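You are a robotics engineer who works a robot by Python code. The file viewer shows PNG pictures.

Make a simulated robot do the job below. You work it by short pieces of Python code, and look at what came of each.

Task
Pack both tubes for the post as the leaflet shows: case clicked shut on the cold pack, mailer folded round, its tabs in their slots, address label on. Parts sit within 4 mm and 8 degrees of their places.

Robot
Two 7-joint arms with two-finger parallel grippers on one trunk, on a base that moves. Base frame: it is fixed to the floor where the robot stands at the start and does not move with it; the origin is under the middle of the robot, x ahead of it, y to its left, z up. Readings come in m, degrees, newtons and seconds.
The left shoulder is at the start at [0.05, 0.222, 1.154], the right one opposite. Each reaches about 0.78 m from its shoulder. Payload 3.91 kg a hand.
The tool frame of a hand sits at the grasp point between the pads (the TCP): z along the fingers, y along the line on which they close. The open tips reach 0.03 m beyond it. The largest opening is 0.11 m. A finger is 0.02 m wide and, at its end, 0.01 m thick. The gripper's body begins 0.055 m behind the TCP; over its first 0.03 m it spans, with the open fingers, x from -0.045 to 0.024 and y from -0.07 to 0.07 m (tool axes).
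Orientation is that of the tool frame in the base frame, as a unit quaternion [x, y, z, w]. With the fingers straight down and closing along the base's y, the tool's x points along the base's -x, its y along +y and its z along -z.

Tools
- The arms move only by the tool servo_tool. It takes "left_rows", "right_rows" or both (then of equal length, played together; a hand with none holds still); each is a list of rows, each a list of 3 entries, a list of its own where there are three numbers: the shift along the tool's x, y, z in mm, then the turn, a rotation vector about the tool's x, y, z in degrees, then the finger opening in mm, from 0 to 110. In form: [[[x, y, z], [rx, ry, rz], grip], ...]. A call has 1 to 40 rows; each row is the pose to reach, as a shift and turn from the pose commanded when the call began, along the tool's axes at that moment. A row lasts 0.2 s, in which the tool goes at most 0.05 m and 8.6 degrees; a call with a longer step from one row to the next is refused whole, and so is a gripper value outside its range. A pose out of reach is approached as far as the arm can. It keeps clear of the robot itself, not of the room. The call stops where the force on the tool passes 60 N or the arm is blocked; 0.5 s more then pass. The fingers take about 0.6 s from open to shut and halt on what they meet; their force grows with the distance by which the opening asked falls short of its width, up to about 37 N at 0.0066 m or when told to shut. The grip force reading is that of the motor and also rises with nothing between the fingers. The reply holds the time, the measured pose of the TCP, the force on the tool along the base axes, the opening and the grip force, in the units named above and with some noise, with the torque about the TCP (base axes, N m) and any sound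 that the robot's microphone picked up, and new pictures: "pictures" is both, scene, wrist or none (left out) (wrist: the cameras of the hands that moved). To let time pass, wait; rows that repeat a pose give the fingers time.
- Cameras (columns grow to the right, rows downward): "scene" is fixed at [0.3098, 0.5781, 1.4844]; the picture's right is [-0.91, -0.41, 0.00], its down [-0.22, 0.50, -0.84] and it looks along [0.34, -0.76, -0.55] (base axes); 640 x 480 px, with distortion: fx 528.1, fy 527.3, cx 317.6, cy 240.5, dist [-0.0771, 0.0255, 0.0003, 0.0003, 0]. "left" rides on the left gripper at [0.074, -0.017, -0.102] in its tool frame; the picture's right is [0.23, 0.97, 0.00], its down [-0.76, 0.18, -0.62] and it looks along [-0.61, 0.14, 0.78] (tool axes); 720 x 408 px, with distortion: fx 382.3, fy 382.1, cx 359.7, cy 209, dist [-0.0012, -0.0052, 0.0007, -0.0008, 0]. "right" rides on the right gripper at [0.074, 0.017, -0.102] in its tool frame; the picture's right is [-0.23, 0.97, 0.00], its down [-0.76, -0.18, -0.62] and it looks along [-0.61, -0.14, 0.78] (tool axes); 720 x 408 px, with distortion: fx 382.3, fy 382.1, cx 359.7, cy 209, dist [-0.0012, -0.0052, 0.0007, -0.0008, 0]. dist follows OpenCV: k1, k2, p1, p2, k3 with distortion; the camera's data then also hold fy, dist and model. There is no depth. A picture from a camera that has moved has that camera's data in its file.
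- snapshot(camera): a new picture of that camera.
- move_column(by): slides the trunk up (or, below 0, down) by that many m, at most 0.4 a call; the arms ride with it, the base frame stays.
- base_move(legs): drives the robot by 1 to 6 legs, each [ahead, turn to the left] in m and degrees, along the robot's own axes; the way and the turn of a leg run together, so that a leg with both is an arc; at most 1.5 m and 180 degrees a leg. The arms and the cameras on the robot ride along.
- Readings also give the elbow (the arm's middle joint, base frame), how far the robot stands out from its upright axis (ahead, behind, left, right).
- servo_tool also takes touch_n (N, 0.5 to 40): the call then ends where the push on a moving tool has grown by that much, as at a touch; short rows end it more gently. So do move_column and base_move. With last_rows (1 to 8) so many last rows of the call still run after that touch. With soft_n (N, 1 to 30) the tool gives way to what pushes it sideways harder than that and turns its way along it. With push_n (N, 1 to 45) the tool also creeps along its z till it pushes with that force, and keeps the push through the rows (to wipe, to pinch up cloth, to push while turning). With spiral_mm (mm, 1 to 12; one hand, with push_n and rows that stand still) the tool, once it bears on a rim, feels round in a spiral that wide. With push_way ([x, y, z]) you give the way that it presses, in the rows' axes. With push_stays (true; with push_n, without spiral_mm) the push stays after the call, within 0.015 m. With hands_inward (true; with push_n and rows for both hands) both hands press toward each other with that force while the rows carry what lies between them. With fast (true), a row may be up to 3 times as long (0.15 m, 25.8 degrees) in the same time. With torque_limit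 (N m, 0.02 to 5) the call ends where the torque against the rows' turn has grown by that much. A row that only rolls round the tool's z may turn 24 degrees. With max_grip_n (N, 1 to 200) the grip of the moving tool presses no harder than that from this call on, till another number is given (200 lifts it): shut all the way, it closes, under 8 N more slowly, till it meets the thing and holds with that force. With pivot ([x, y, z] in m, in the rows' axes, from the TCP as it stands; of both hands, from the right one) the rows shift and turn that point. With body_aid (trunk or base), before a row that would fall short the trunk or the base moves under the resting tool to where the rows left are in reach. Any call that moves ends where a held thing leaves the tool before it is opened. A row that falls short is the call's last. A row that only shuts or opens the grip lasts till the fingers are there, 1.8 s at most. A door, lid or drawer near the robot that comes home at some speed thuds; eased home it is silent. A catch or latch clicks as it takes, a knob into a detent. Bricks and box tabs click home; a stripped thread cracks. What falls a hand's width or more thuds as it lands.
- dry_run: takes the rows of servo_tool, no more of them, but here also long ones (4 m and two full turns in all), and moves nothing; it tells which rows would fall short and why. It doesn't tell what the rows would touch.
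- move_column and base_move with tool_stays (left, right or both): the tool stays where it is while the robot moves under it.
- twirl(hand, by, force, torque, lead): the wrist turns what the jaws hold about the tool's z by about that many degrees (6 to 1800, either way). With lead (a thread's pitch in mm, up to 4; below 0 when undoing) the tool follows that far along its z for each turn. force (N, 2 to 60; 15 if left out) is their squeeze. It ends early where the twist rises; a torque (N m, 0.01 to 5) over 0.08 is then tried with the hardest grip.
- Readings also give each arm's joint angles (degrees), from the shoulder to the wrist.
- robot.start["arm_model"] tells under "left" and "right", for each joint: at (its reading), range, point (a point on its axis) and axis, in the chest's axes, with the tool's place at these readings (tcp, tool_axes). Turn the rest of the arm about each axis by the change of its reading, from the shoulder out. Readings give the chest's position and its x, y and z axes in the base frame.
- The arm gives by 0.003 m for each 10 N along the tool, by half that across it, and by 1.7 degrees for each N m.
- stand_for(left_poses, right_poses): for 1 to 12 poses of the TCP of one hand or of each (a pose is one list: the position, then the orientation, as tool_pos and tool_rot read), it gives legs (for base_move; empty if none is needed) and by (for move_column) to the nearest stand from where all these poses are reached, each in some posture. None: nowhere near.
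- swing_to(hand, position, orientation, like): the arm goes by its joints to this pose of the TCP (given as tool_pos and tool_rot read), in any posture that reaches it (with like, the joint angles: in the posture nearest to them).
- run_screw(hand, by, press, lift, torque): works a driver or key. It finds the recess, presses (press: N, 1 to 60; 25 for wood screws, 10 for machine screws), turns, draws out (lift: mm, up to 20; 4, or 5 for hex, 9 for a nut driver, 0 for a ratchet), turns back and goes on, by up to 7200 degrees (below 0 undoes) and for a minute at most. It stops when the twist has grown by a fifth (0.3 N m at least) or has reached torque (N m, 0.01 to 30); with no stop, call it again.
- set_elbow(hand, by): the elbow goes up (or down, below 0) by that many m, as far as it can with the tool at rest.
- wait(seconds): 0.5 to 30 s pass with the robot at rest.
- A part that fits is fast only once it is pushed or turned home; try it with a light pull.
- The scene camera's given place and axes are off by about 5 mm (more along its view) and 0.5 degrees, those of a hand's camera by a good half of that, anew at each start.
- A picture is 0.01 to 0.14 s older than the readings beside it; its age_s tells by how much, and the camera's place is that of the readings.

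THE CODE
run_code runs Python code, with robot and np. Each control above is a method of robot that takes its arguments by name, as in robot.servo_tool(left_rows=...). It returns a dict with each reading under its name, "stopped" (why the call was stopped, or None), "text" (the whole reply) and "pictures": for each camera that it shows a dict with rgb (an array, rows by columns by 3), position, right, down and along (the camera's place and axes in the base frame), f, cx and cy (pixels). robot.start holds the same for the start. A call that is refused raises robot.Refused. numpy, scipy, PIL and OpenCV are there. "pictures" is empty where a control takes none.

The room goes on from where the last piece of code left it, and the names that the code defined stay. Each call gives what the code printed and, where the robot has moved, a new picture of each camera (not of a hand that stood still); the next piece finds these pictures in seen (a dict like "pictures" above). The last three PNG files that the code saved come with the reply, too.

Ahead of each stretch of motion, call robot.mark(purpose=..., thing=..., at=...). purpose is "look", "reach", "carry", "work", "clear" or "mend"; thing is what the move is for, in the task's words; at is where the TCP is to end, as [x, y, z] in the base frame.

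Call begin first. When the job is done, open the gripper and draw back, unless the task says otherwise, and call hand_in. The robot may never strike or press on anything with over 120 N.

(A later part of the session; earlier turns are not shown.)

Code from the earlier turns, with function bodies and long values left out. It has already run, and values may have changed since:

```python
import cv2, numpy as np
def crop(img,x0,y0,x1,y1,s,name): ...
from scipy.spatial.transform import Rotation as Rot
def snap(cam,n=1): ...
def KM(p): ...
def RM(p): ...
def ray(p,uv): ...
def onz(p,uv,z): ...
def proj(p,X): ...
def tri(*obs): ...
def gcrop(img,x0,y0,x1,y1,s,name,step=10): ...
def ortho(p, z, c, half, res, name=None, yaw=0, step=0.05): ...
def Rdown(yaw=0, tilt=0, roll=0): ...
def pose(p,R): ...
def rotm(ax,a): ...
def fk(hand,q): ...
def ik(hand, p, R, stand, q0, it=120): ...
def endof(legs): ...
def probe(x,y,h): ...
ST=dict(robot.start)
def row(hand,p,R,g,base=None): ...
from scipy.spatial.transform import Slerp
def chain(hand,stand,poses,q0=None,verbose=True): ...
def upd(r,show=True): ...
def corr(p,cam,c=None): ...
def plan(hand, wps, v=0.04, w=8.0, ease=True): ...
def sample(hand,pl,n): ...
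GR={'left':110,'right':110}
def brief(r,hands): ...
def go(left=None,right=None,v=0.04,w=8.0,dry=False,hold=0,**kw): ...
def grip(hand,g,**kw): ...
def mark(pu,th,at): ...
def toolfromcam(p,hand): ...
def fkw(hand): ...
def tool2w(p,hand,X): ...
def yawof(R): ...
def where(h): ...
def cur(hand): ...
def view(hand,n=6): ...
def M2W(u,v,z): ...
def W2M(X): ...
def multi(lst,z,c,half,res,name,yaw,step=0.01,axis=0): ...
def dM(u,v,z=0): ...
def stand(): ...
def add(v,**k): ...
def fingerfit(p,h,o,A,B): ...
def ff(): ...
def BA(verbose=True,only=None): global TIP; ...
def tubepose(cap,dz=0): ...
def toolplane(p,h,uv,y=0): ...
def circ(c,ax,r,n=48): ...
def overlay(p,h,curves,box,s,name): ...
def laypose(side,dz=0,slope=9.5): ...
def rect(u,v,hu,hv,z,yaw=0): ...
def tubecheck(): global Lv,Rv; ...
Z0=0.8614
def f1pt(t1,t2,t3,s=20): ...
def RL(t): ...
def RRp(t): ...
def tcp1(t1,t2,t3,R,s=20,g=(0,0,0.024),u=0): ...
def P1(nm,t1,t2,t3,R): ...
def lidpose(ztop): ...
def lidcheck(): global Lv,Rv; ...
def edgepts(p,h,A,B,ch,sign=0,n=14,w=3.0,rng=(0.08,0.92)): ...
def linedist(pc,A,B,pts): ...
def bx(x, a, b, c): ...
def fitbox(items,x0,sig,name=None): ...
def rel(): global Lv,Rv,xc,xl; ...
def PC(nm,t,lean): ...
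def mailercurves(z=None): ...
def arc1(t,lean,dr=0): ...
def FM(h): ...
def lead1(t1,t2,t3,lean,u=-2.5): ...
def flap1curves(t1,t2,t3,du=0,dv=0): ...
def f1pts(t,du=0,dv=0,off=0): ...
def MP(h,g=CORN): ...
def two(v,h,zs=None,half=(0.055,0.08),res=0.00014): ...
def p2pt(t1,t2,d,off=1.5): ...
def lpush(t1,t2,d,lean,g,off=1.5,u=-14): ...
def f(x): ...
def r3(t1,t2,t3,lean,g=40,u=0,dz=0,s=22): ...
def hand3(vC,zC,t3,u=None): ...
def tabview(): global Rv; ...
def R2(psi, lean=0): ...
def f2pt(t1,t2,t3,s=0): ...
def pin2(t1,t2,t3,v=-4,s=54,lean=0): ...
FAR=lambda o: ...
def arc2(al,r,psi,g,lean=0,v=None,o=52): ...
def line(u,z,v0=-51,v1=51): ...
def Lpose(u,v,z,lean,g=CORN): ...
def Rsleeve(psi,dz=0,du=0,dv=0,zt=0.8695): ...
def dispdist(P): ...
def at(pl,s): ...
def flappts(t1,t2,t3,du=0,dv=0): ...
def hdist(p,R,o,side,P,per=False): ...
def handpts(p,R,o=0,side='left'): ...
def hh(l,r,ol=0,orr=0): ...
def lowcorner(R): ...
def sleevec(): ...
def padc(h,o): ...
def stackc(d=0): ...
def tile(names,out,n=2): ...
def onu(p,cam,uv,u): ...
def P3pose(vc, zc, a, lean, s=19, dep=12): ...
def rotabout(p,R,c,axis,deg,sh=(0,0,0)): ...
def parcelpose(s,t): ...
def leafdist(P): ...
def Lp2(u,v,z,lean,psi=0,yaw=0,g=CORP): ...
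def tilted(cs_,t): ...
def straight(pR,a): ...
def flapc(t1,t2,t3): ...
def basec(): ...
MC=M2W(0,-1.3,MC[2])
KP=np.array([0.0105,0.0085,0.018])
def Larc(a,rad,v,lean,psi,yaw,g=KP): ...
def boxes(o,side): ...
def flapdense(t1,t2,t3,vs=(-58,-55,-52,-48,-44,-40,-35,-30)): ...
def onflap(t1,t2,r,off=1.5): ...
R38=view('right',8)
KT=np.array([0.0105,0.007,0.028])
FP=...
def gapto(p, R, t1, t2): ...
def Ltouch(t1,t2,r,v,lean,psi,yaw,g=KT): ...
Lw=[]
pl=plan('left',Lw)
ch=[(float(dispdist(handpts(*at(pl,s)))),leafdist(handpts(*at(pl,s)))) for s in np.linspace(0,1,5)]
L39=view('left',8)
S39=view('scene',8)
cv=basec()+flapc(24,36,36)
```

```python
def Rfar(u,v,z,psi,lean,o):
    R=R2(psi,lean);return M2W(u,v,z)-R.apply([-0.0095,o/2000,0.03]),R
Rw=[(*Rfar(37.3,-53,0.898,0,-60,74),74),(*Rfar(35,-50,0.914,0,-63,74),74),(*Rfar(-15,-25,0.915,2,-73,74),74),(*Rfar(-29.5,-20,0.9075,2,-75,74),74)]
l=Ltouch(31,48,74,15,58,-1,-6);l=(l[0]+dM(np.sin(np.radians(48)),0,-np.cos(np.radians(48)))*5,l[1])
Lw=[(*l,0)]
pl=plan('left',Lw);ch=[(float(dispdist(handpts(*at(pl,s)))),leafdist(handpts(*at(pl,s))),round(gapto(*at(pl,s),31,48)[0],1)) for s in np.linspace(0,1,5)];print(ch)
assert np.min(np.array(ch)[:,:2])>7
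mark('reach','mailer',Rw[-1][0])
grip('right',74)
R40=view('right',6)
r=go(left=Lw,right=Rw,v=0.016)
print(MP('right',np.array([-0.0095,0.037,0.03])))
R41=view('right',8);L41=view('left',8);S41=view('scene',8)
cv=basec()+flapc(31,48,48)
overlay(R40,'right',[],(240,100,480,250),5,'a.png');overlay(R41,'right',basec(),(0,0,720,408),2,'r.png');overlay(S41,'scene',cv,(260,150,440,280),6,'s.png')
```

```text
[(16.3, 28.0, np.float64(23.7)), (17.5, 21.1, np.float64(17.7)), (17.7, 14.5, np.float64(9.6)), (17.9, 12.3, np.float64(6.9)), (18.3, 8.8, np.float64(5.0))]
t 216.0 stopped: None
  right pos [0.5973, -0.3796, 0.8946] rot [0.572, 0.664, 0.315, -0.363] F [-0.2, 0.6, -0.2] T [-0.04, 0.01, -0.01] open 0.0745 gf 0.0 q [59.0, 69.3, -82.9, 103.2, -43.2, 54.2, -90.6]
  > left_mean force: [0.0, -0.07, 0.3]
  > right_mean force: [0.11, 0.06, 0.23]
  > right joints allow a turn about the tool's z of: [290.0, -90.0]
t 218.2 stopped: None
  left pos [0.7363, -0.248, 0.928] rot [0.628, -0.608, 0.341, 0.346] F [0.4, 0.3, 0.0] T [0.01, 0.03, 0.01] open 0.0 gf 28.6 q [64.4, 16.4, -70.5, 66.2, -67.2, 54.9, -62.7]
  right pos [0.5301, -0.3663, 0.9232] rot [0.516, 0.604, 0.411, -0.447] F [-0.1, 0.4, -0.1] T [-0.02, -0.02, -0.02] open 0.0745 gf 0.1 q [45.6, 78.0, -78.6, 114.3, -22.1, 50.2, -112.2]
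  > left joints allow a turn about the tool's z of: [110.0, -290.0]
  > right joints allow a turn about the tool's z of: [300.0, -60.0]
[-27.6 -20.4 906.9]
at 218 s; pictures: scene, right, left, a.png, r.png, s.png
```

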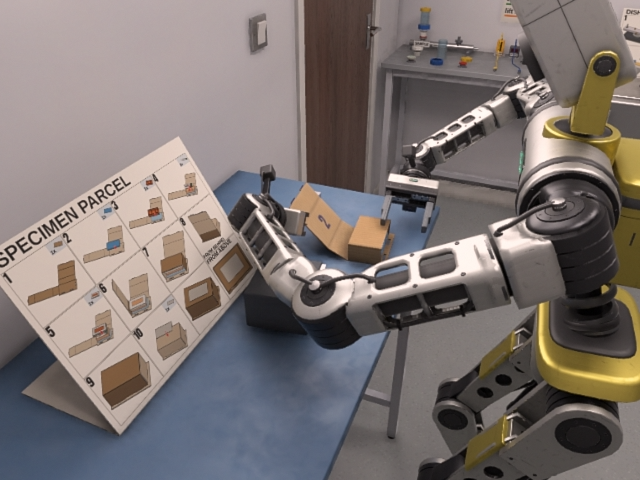

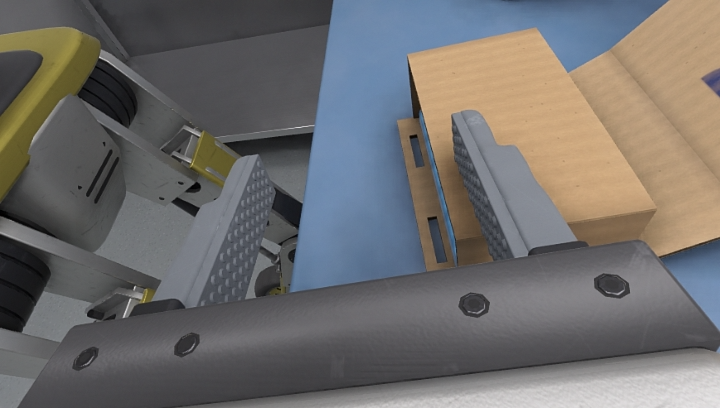

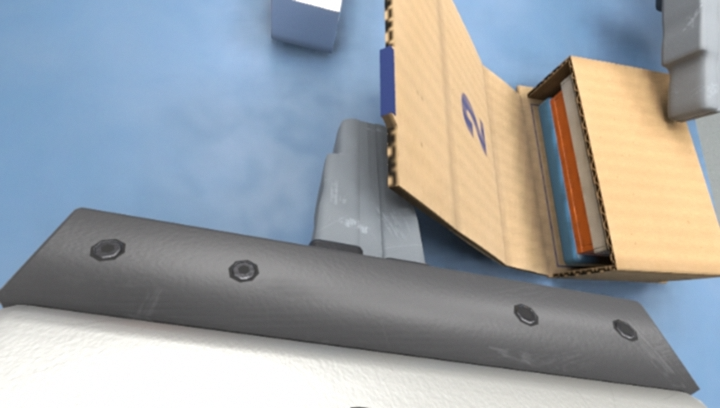

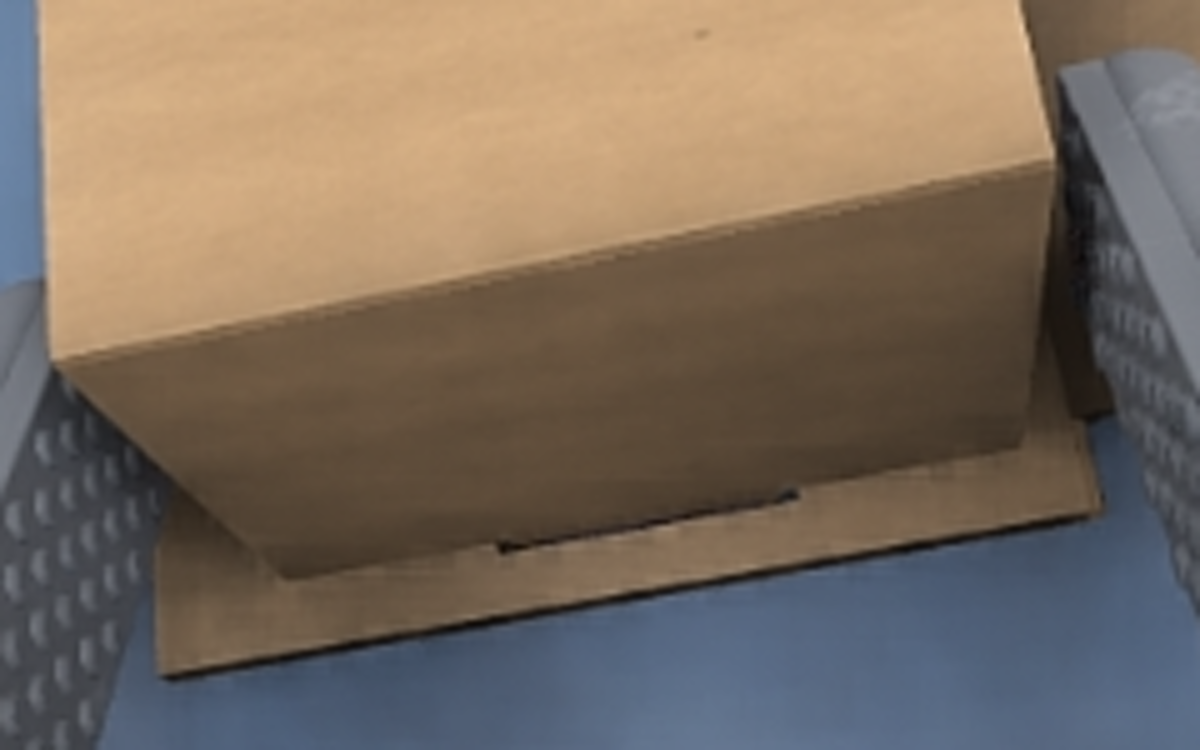

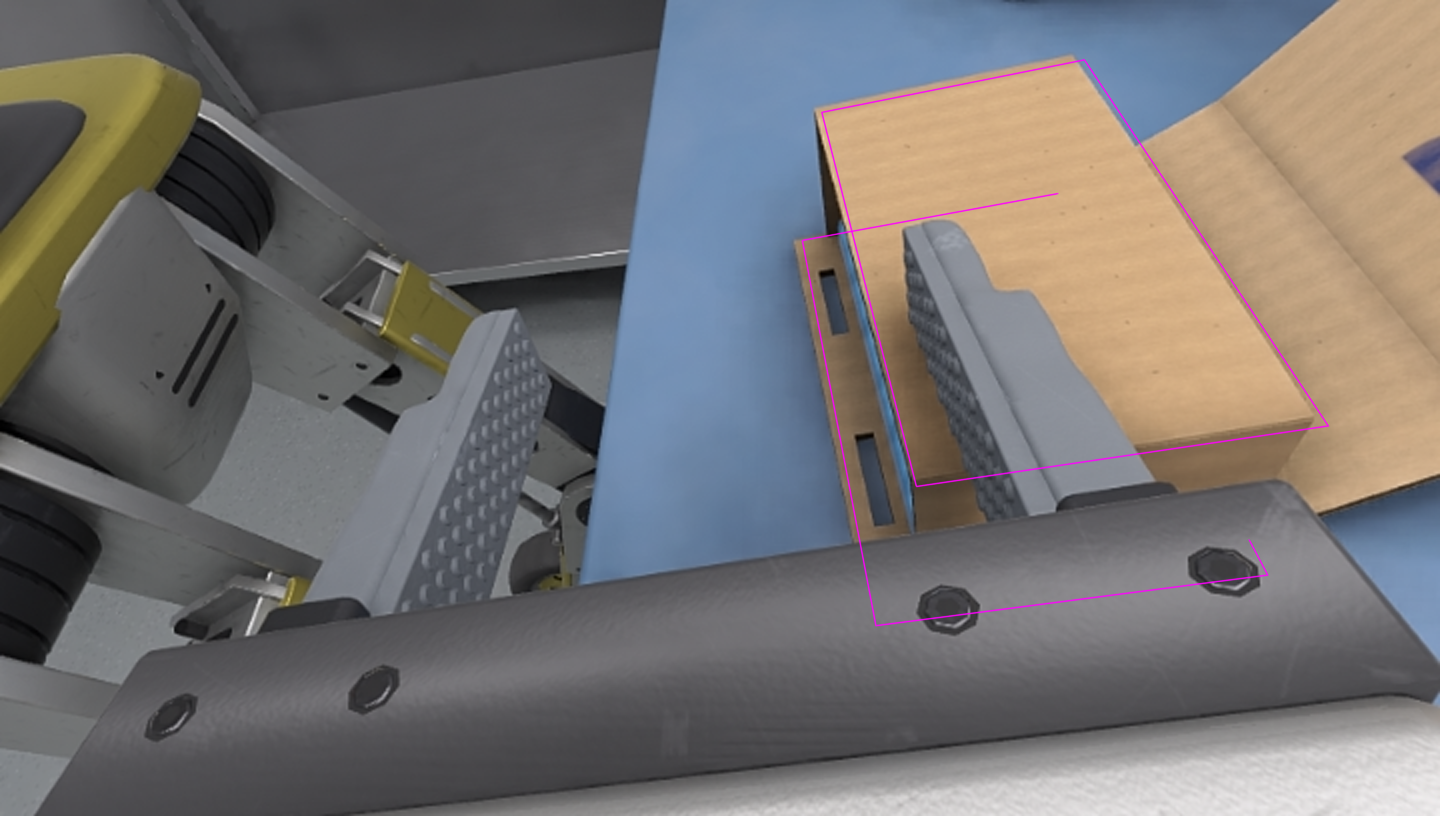

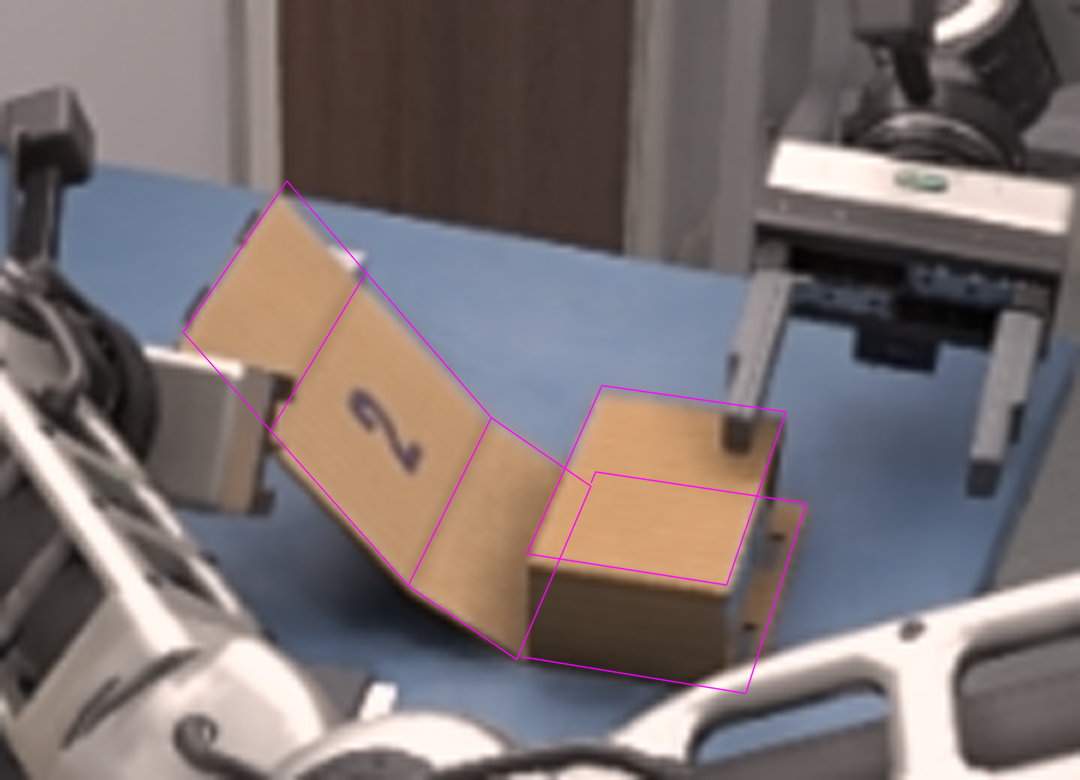

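```python
MC=M2W(-0.8,0,MC[2])
p,R=cur('right')
mark('work','mailer',p+[0,0,-0.003])
rows=[row('right',p+dM(0,dv,0),R,74) for dv in(0,0,0,-1,-2,-2)]
r=robot.servo_tool(right_rows=rows,push_n=10,push_way=list(R.inv().apply([0,0,-1])),push_stays=True);upd(r,False);brief(r,['right'])
print(MP('right',np.array([-0.0095,0.037,0.03])))
KL=np.array([-0.0095,0.007,0.028])
A1=[(32,50,74,15,58,-1,-6),(39,62,74,15,61,-1,-10),(47,76,74,15,64,0,-15),(60,91,74,15,66,0,-17),(74,106,74,15,66,6,-14)]
Lw=[(*Ltouch(*a),0) for a in A1]
for a,l in zip(A1,Lw):
    P=handpts(*l[:2]);print(a,gapto(*l[:2],*a[:2])[1:],dispdist(P),leafdist(P),hdist(*l[:2],0,'left',flappts(a[0],a[1],a[1]),True)[:4])
```

```text
t 219.6 stopped: None
  right pos [0.5299, -0.3682, 0.9188] rot [0.509, 0.605, 0.417, -0.448] F [0.2, 0.9, 10.0] T [0.3, -0.32, -0.02] open 0.0745 gf 0.1 q [44.7, 77.5, -78.3, 113.2, -21.2, 50.9, -114.4]
  > right joints allow a turn about the tool's z of: [310.0, -60.0]
[-26.9 -21.9 904.1]
(32, 50, 74, 15, 58, -1, -6) (np.float64(93.41014059999152), np.float64(57.8), array([ 10.5,  13.4, -22. ])) 23.2 17.9 [20.5 80.2 66.6 70.6]
(39, 62, 74, 15, 61, -1, -10) (np.float64(95.31801906192534), np.float64(57.4), array([ 10.5,  13.4, -20. ])) 32.2 36.9 [22.7 82.2 67.8 73.3]
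(47, 76, 74, 15, 64, 0, -15) (np.float64(85.50893784082709), np.float64(40.1), array([10.5, 13.4,  1. ])) 36.7 56.4 [25.6 84.3 68.9 77.1]
(60, 91, 74, 15, 66, 0, -17) (np.float64(74.81396955107589), np.float64(17.3), array([10.5,  8.8, 26. ])) 41.9 80.1 [30.2 87.9 73.3 84.2]
(74, 106, 74, 15, 66, 6, -14) (np.float64(56.41393921021102), np.float64(24.7), array([-9.5,  8.8, 26. ])) 46.4 116.1 [32.6 90.1 76.8 88.5]
at 220 s; pictures: scene, right
```

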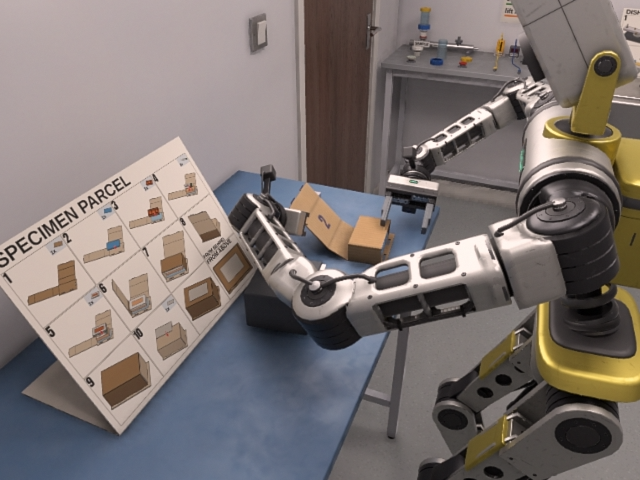

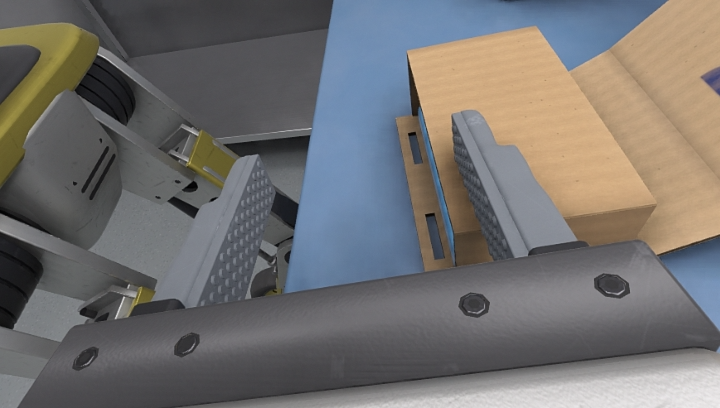

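```python
def LR(lean,psi,yaw): return Lp2(0,0,0.9,lean,psi,yaw)[1]
def rollpath(p,R,seq,n=8):
    # seq rows: t1,t2,lean,psi,yaw ; the contact rolls without slip
    out=[];seq=np.array(seq,float)
    for a,b in zip(seq[:-1],seq[1:]):
        for i in range(n):
            c=a+(b-a)*i/n;d=a+(b-a)*(i+1)/n
            g,r_,v_,f=gapto(p,R,c[0],c[1]);R=LR(*d[2:]);u,z=onflap(d[0],d[1],r_)
            p=M2W(u,v_,z)-R.apply(f/1000);bb=np.radians(d[1]);p=p-dM(np.sin(bb),0,-np.cos(bb))*gapto(p,R,d[0],d[1])[0]
        out.append((p,R,0))
    return out
l0=Ltouch(31,47,74,14,58,-1,-6)
seq=[(31,47,58,-1,-6),(39,62,61,-1,-10),(48,77,64,0,-15),(61,92,66,0,-17),(72,104,66,3,-14),(82,115,66,3,-11)]
Lw=[(*l0,0)]+rollpath(*l0,seq)
for a,l in zip(seq,Lw): print(a[:2],np.round(gapto(*l[:2],*a[:2])[:3],1))
mark('work','mailer flap 2',Lw[-1][0])
r=go(left=Lw,v=0.013,hold=2)
print(FM('left'),FM('right'),gapto(*cur('left'),82,115))
R42=view('right',8);L42=view('left',8);S42=view('scene',8)
cv=basec()+flapc(82,115,115)
overlay(L42,'left',cv,(0,0,720,408),2,'l.png');overlay(R42,'right',basec(),(0,0,720,408),2,'r.png');overlay(S42,'scene',cv,(260,150,440,280),6,'s.png')
```

```text
(31, 47) [-0.  92.9 57.6]
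(39, 62) [ 0.1 92.9 57.6]
(48, 77) [ 0.  81.  36.8]
(61, 92) [-0.1 70.1 13.8]
(72, 104) [-0.1 51.7 21.5]
(82, 115) [-0.1 51.7 21.5]
t 222.5 stopped: None
  left pos [0.6153, -0.2684, 0.9742] rot [-0.565, 0.618, -0.392, -0.38] F [1.2, -1.4, 2.4] T [-0.08, -0.02, 0.05] open 0.0 gf 29.1 q [59.6, 28.7, -71.8, 101.2, -74.4, 41.7, -49.0]
  > left_mean force: [1.39, -0.88, 1.8]
  > right_mean force: [-0.18, 0.42, 11.1]
  > left joints allow a turn about the tool's z of: [120.0, -320.0]
[ 1.26 -1.06  1.8 ] [-0.12  0.44 11.1 ] (np.float64(0.944527357088262), np.float64(53.18815053086344), np.float64(21.0), array([-9.5,  8.8, 26. ]))
at 223 s; pictures: scene, left, l.png, r.png, s.png
```

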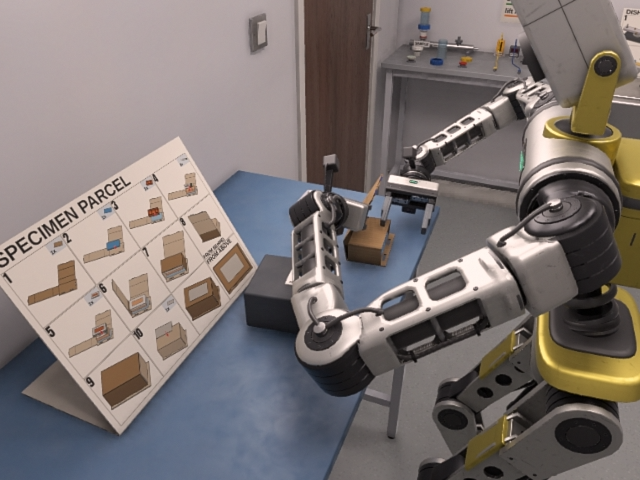

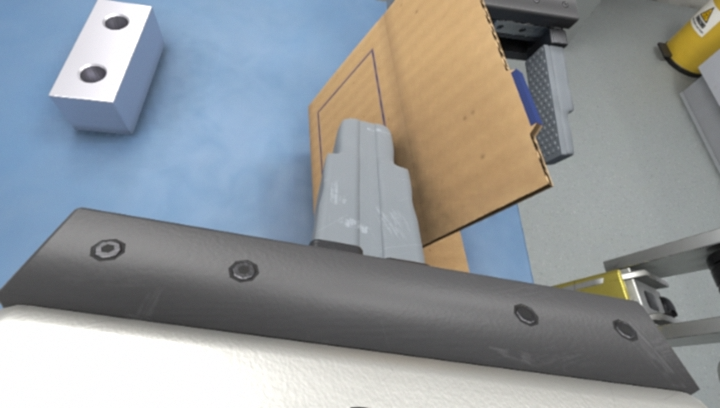

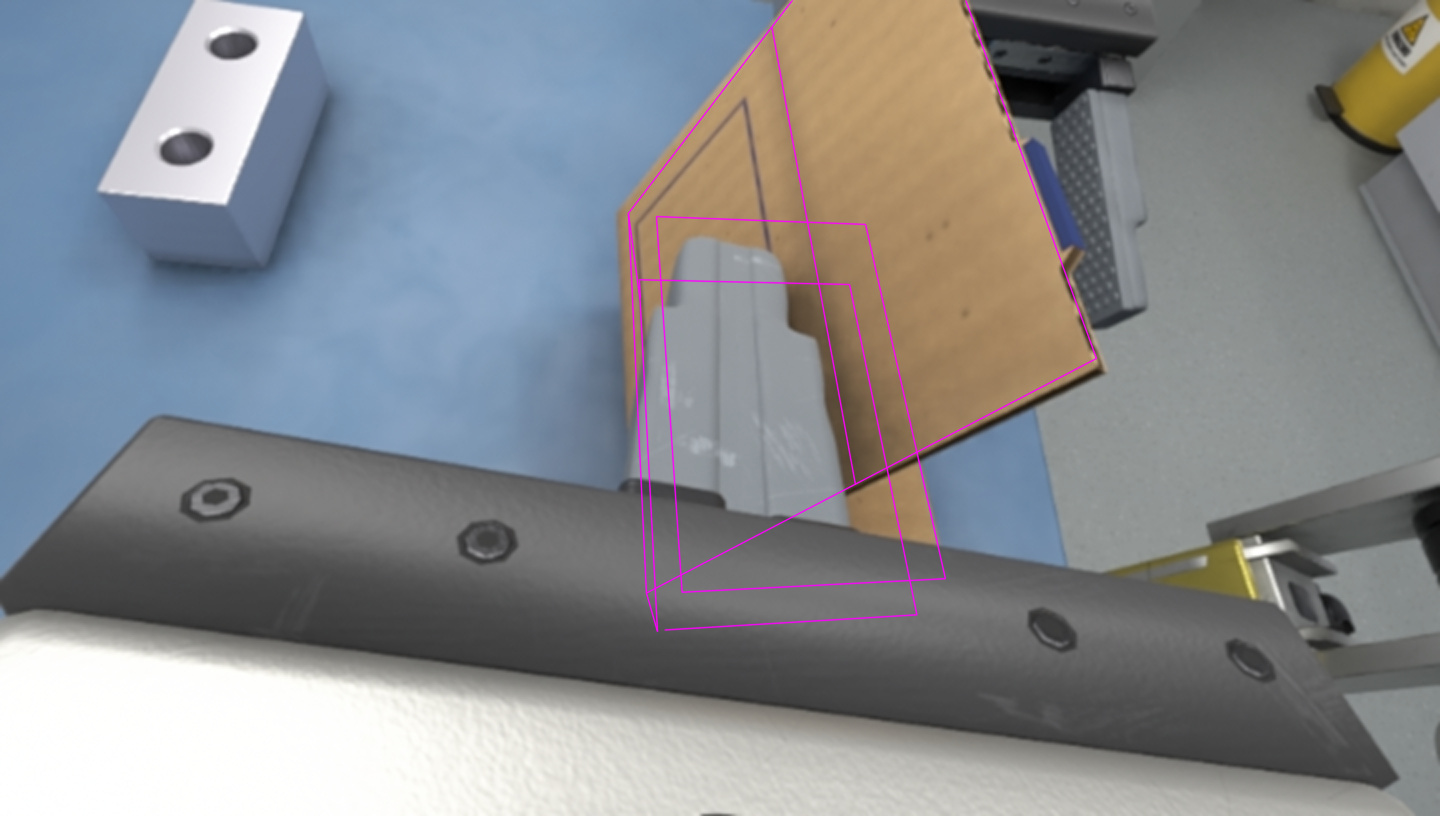

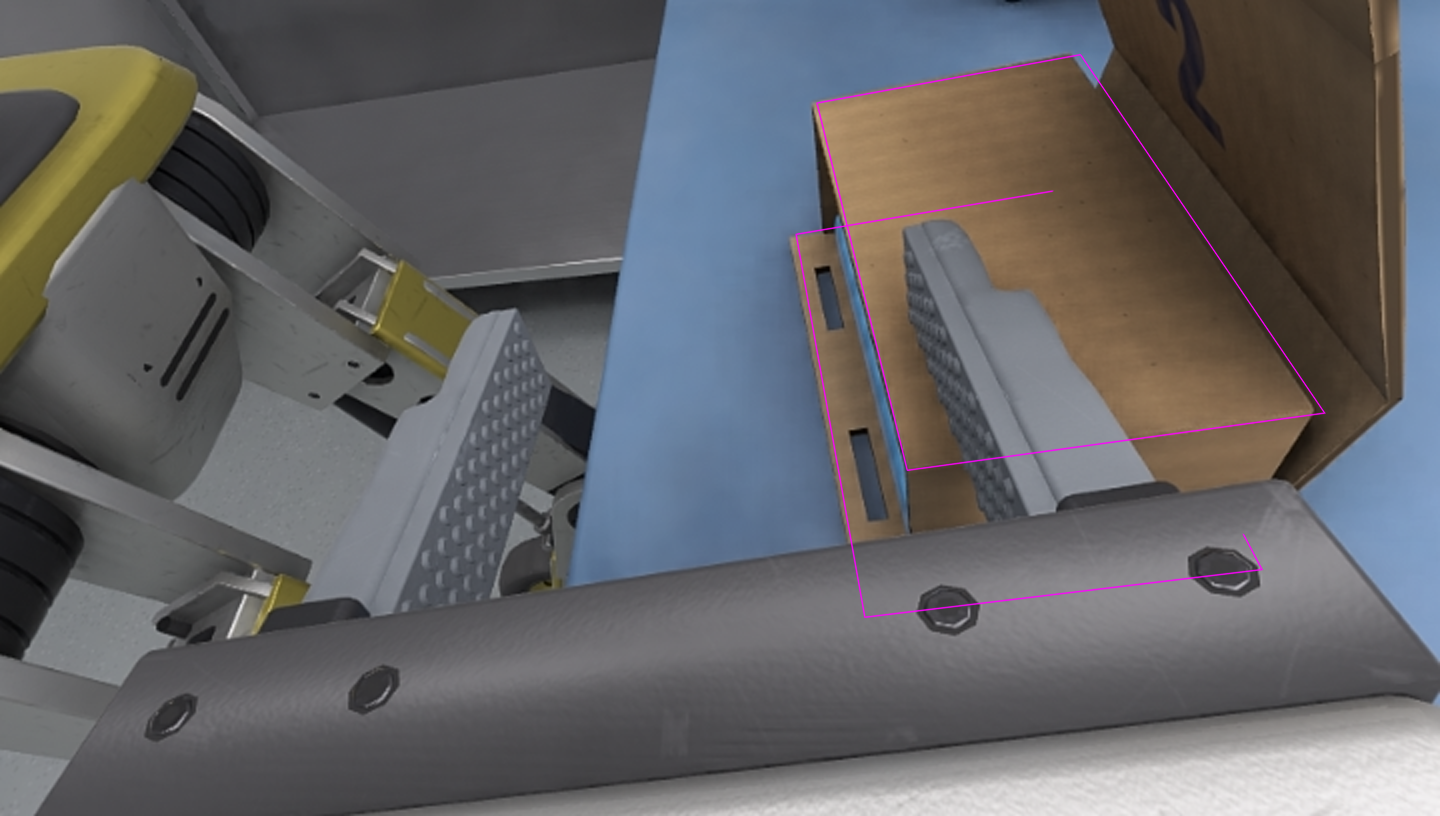

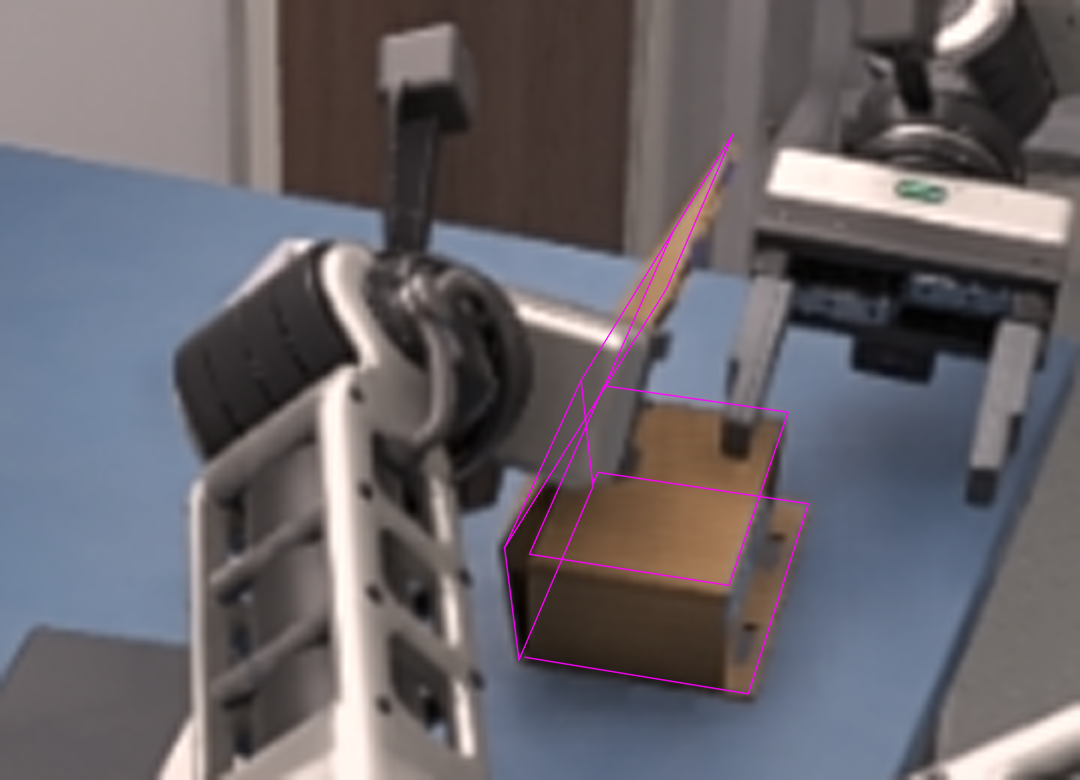

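```python
seq=[(82,115,66,3,-11),(87,124,65,2,-8),(88,134,64,1,-5),(88,143,63,0,-2)]
p,R=cur('left')
Lw=rollpath(p+dM(0,-0.7,0),R,seq)
mark('work','mailer flap 2',Lw[-1][0])
r=go(left=Lw,v=0.008,hold=2)
print(FM('left'),FM('right'),gapto(*cur('left'),88,143))
R43=view('right',8);L43=view('left',8);S43=view('scene',8)
cv=basec()+flapc(88,143,143)
overlay(L43,'left',cv,(0,0,720,408),2,'l.png');overlay(R43,'right',cv,(0,0,720,408),2,'r.png');overlay(S43,'scene',cv,(280,150,460,280),6,'s.png')
```

```text
t 224.0 stopped: None
  left pos [0.5883, -0.2733, 0.9586] rot [0.63, -0.573, 0.387, 0.353] F [1.5, -2.2, 2.5] T [-0.12, 0.0, 0.02] open 0.0 gf 28.7 q [62.6, 32.0, -80.7, 111.4, -93.8, 31.8, -22.0]
  > left_mean force: [0.9, -1.84, 2.73]
  > right_mean force: [-0.09, 0.51, 10.54]
  > left joints allow a turn about the tool's z of: [150.0, -200.0]
[ 0.65 -1.94  2.73] [-0.02  0.52 10.54] (np.float64(-1.3365556879754976), np.float64(51.17333261529719), np.float64(17.3), array([-9.5,  7.5, 29. ]))
at 224 s; pictures: scene, left, l.png, r.png, s.png
```

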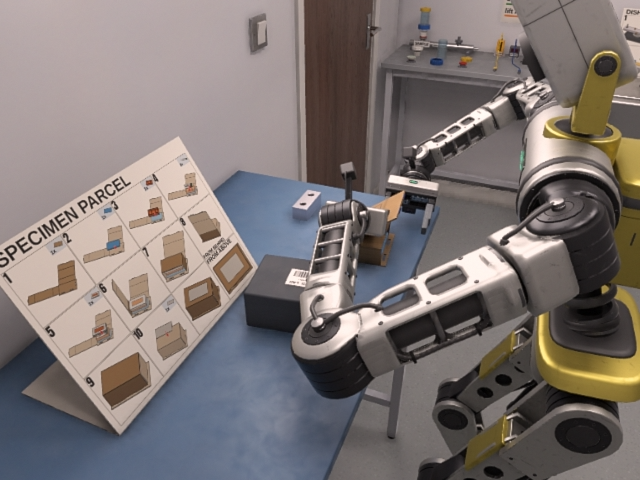

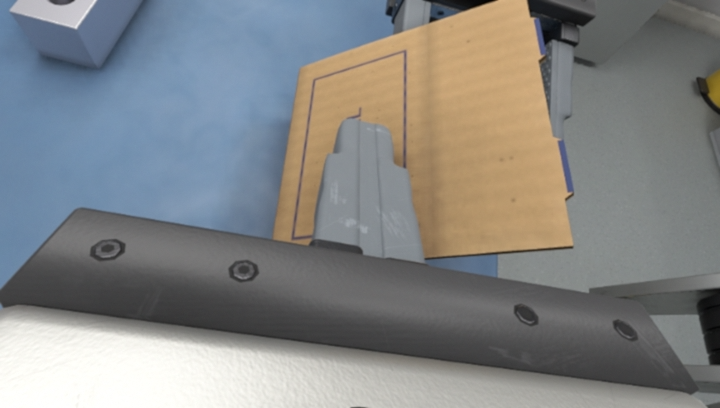

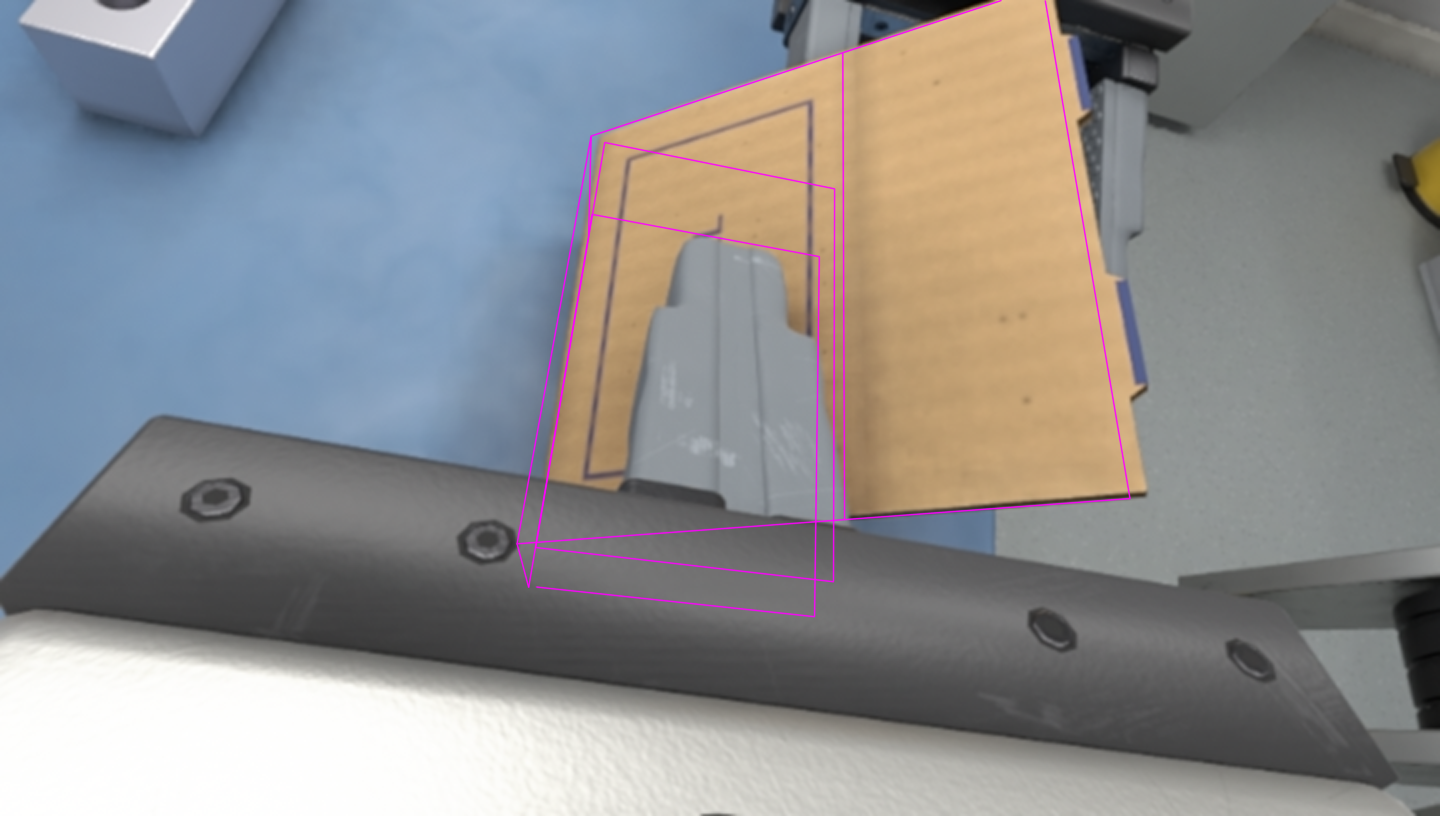

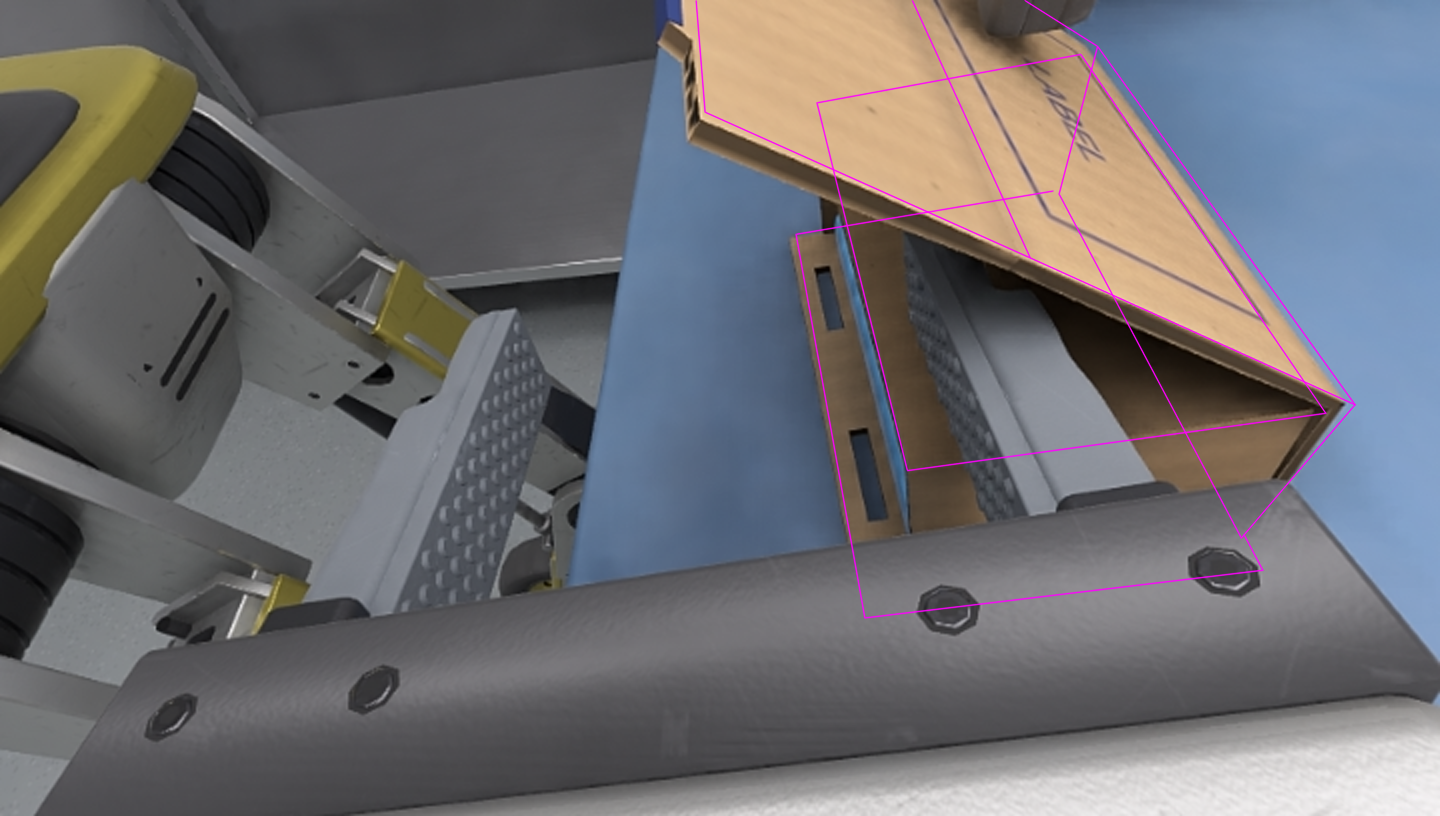

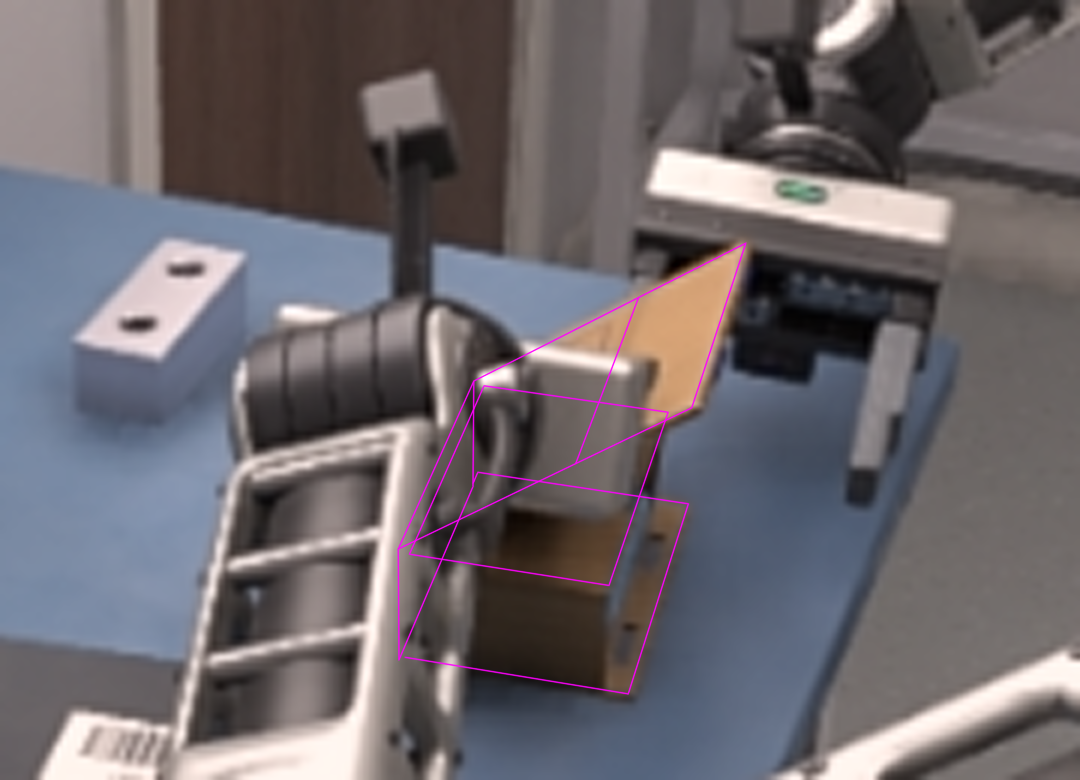

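```python
def timed(hand,keys,n):
    # keys: (t,p,R,grip)
    p0,R0_=cur(hand);T=[0]+[k[0] for k in keys];P=np.array([p0]+[k[1] for k in keys]);sl=Slerp(T,Rot.concatenate([R0_]+[k[2] for k in keys]));G=[GR[hand]]+[k[3] for k in keys]
    return [row(hand,[np.interp(t,T,P[:,k]) for k in range(3)],sl(min(t,T[-1])),np.interp(t,T,G)) for t in range(1,n+1)]
def play(n,left=None,right=None,**kw):
    ks={h:k for h,k in(('left',left),('right',right)) if k};rows={h+'_rows':timed(h,k,n) for h,k in ks.items()}
    d=robot.dry_run(**rows)['text']
    if 'every row is in reach' not in d: print(d);return
    r=robot.servo_tool(**rows,**kw);upd(r,False)
    for h,k in ks.items(): GR[h]=k[-1][3]
    brief(r,ks);return r
def Rnear(u,v,z,psi,lean,o):
    R=R2(psi,lean);return M2W(u,v,z)-R.apply([-0.0095,-o/2000,0.03]),R
p,R=cur('left');p1=p+dM(0.3,-1.3,0)
Lw=rollpath(p1,R,[(90,143.5,63,0,-2),(89.5,154,63,0,-1),(89.5,165,63,0,0),(89.5,175,63,0,0)])
Lk=[(1,p1,R,0),(4,p1,R,0)]+[(t,*l) for t,l in zip((5.5,7,9),Lw)]
Rk=[(1,*Rfar(-27,-22,0.906,2,-75,74),74),(2,*Rfar(-28,-32,0.909,2,-75,74),74),(4,*Rfar(-27,-74,0.912,1,-70,74),78),(8,*Rnear(-68,-78,0.927,0,-57,110),110),(9,*Rnear(-66,-76,0.927,0,-56,110),110)]
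mark('work','mailer flap 2',Lw[-1][0])
r=play(11,left=Lk,right=Rk)
print(FM('left'),gapto(*cur('left'),89.5,175))
R44=view('right',8);L44=view('left',8);S44=view('scene',8)
cv=basec()+flapc(89.5,175,175)
overlay(L44,'left',cv,(0,0,720,408),2,'l.png');overlay(R44,'right',cv,(0,0,720,408),2,'r.png');overlay(S44,'scene',cv,(280,150,460,280),6,'s.png')
```

```text
t 226.3 stopped: None
  left pos [0.5772, -0.2746, 0.9347] rot [0.645, -0.561, 0.391, 0.342] F [0.8, -0.6, 2.3] T [-0.05, 0.01, 0.01] open 0.0 gf 28.4 q [59.8, 32.2, -82.7, 113.1, -104.3, 29.6, -14.1]
  right pos [0.5894, -0.4081, 0.9491] rot [0.587, 0.663, 0.301, -0.354] F [0.9, -0.4, -0.3] T [0.01, -0.02, 0.02] open 0.11 gf 0.0 q [58.6, 76.5, -73.0, 108.5, -44.9, 61.6, -82.1]
  > left_mean force: [0.04, -0.37, 2.69]
  > right_mean force: [-0.16, -0.05, 0.01]
  > left joints allow a turn about the tool's z of: [230.0, -210.0]
  > right joints allow a turn about the tool's z of: [260.0, -90.0]
[-0.01 -0.37  2.69] (np.float64(1.2884827752045922), np.float64(47.31577720211659), np.float64(16.8), array([-9.5,  5.5, 30. ]))
at 226 s; pictures: scene, right, left, l.png, r.png, s.png
```

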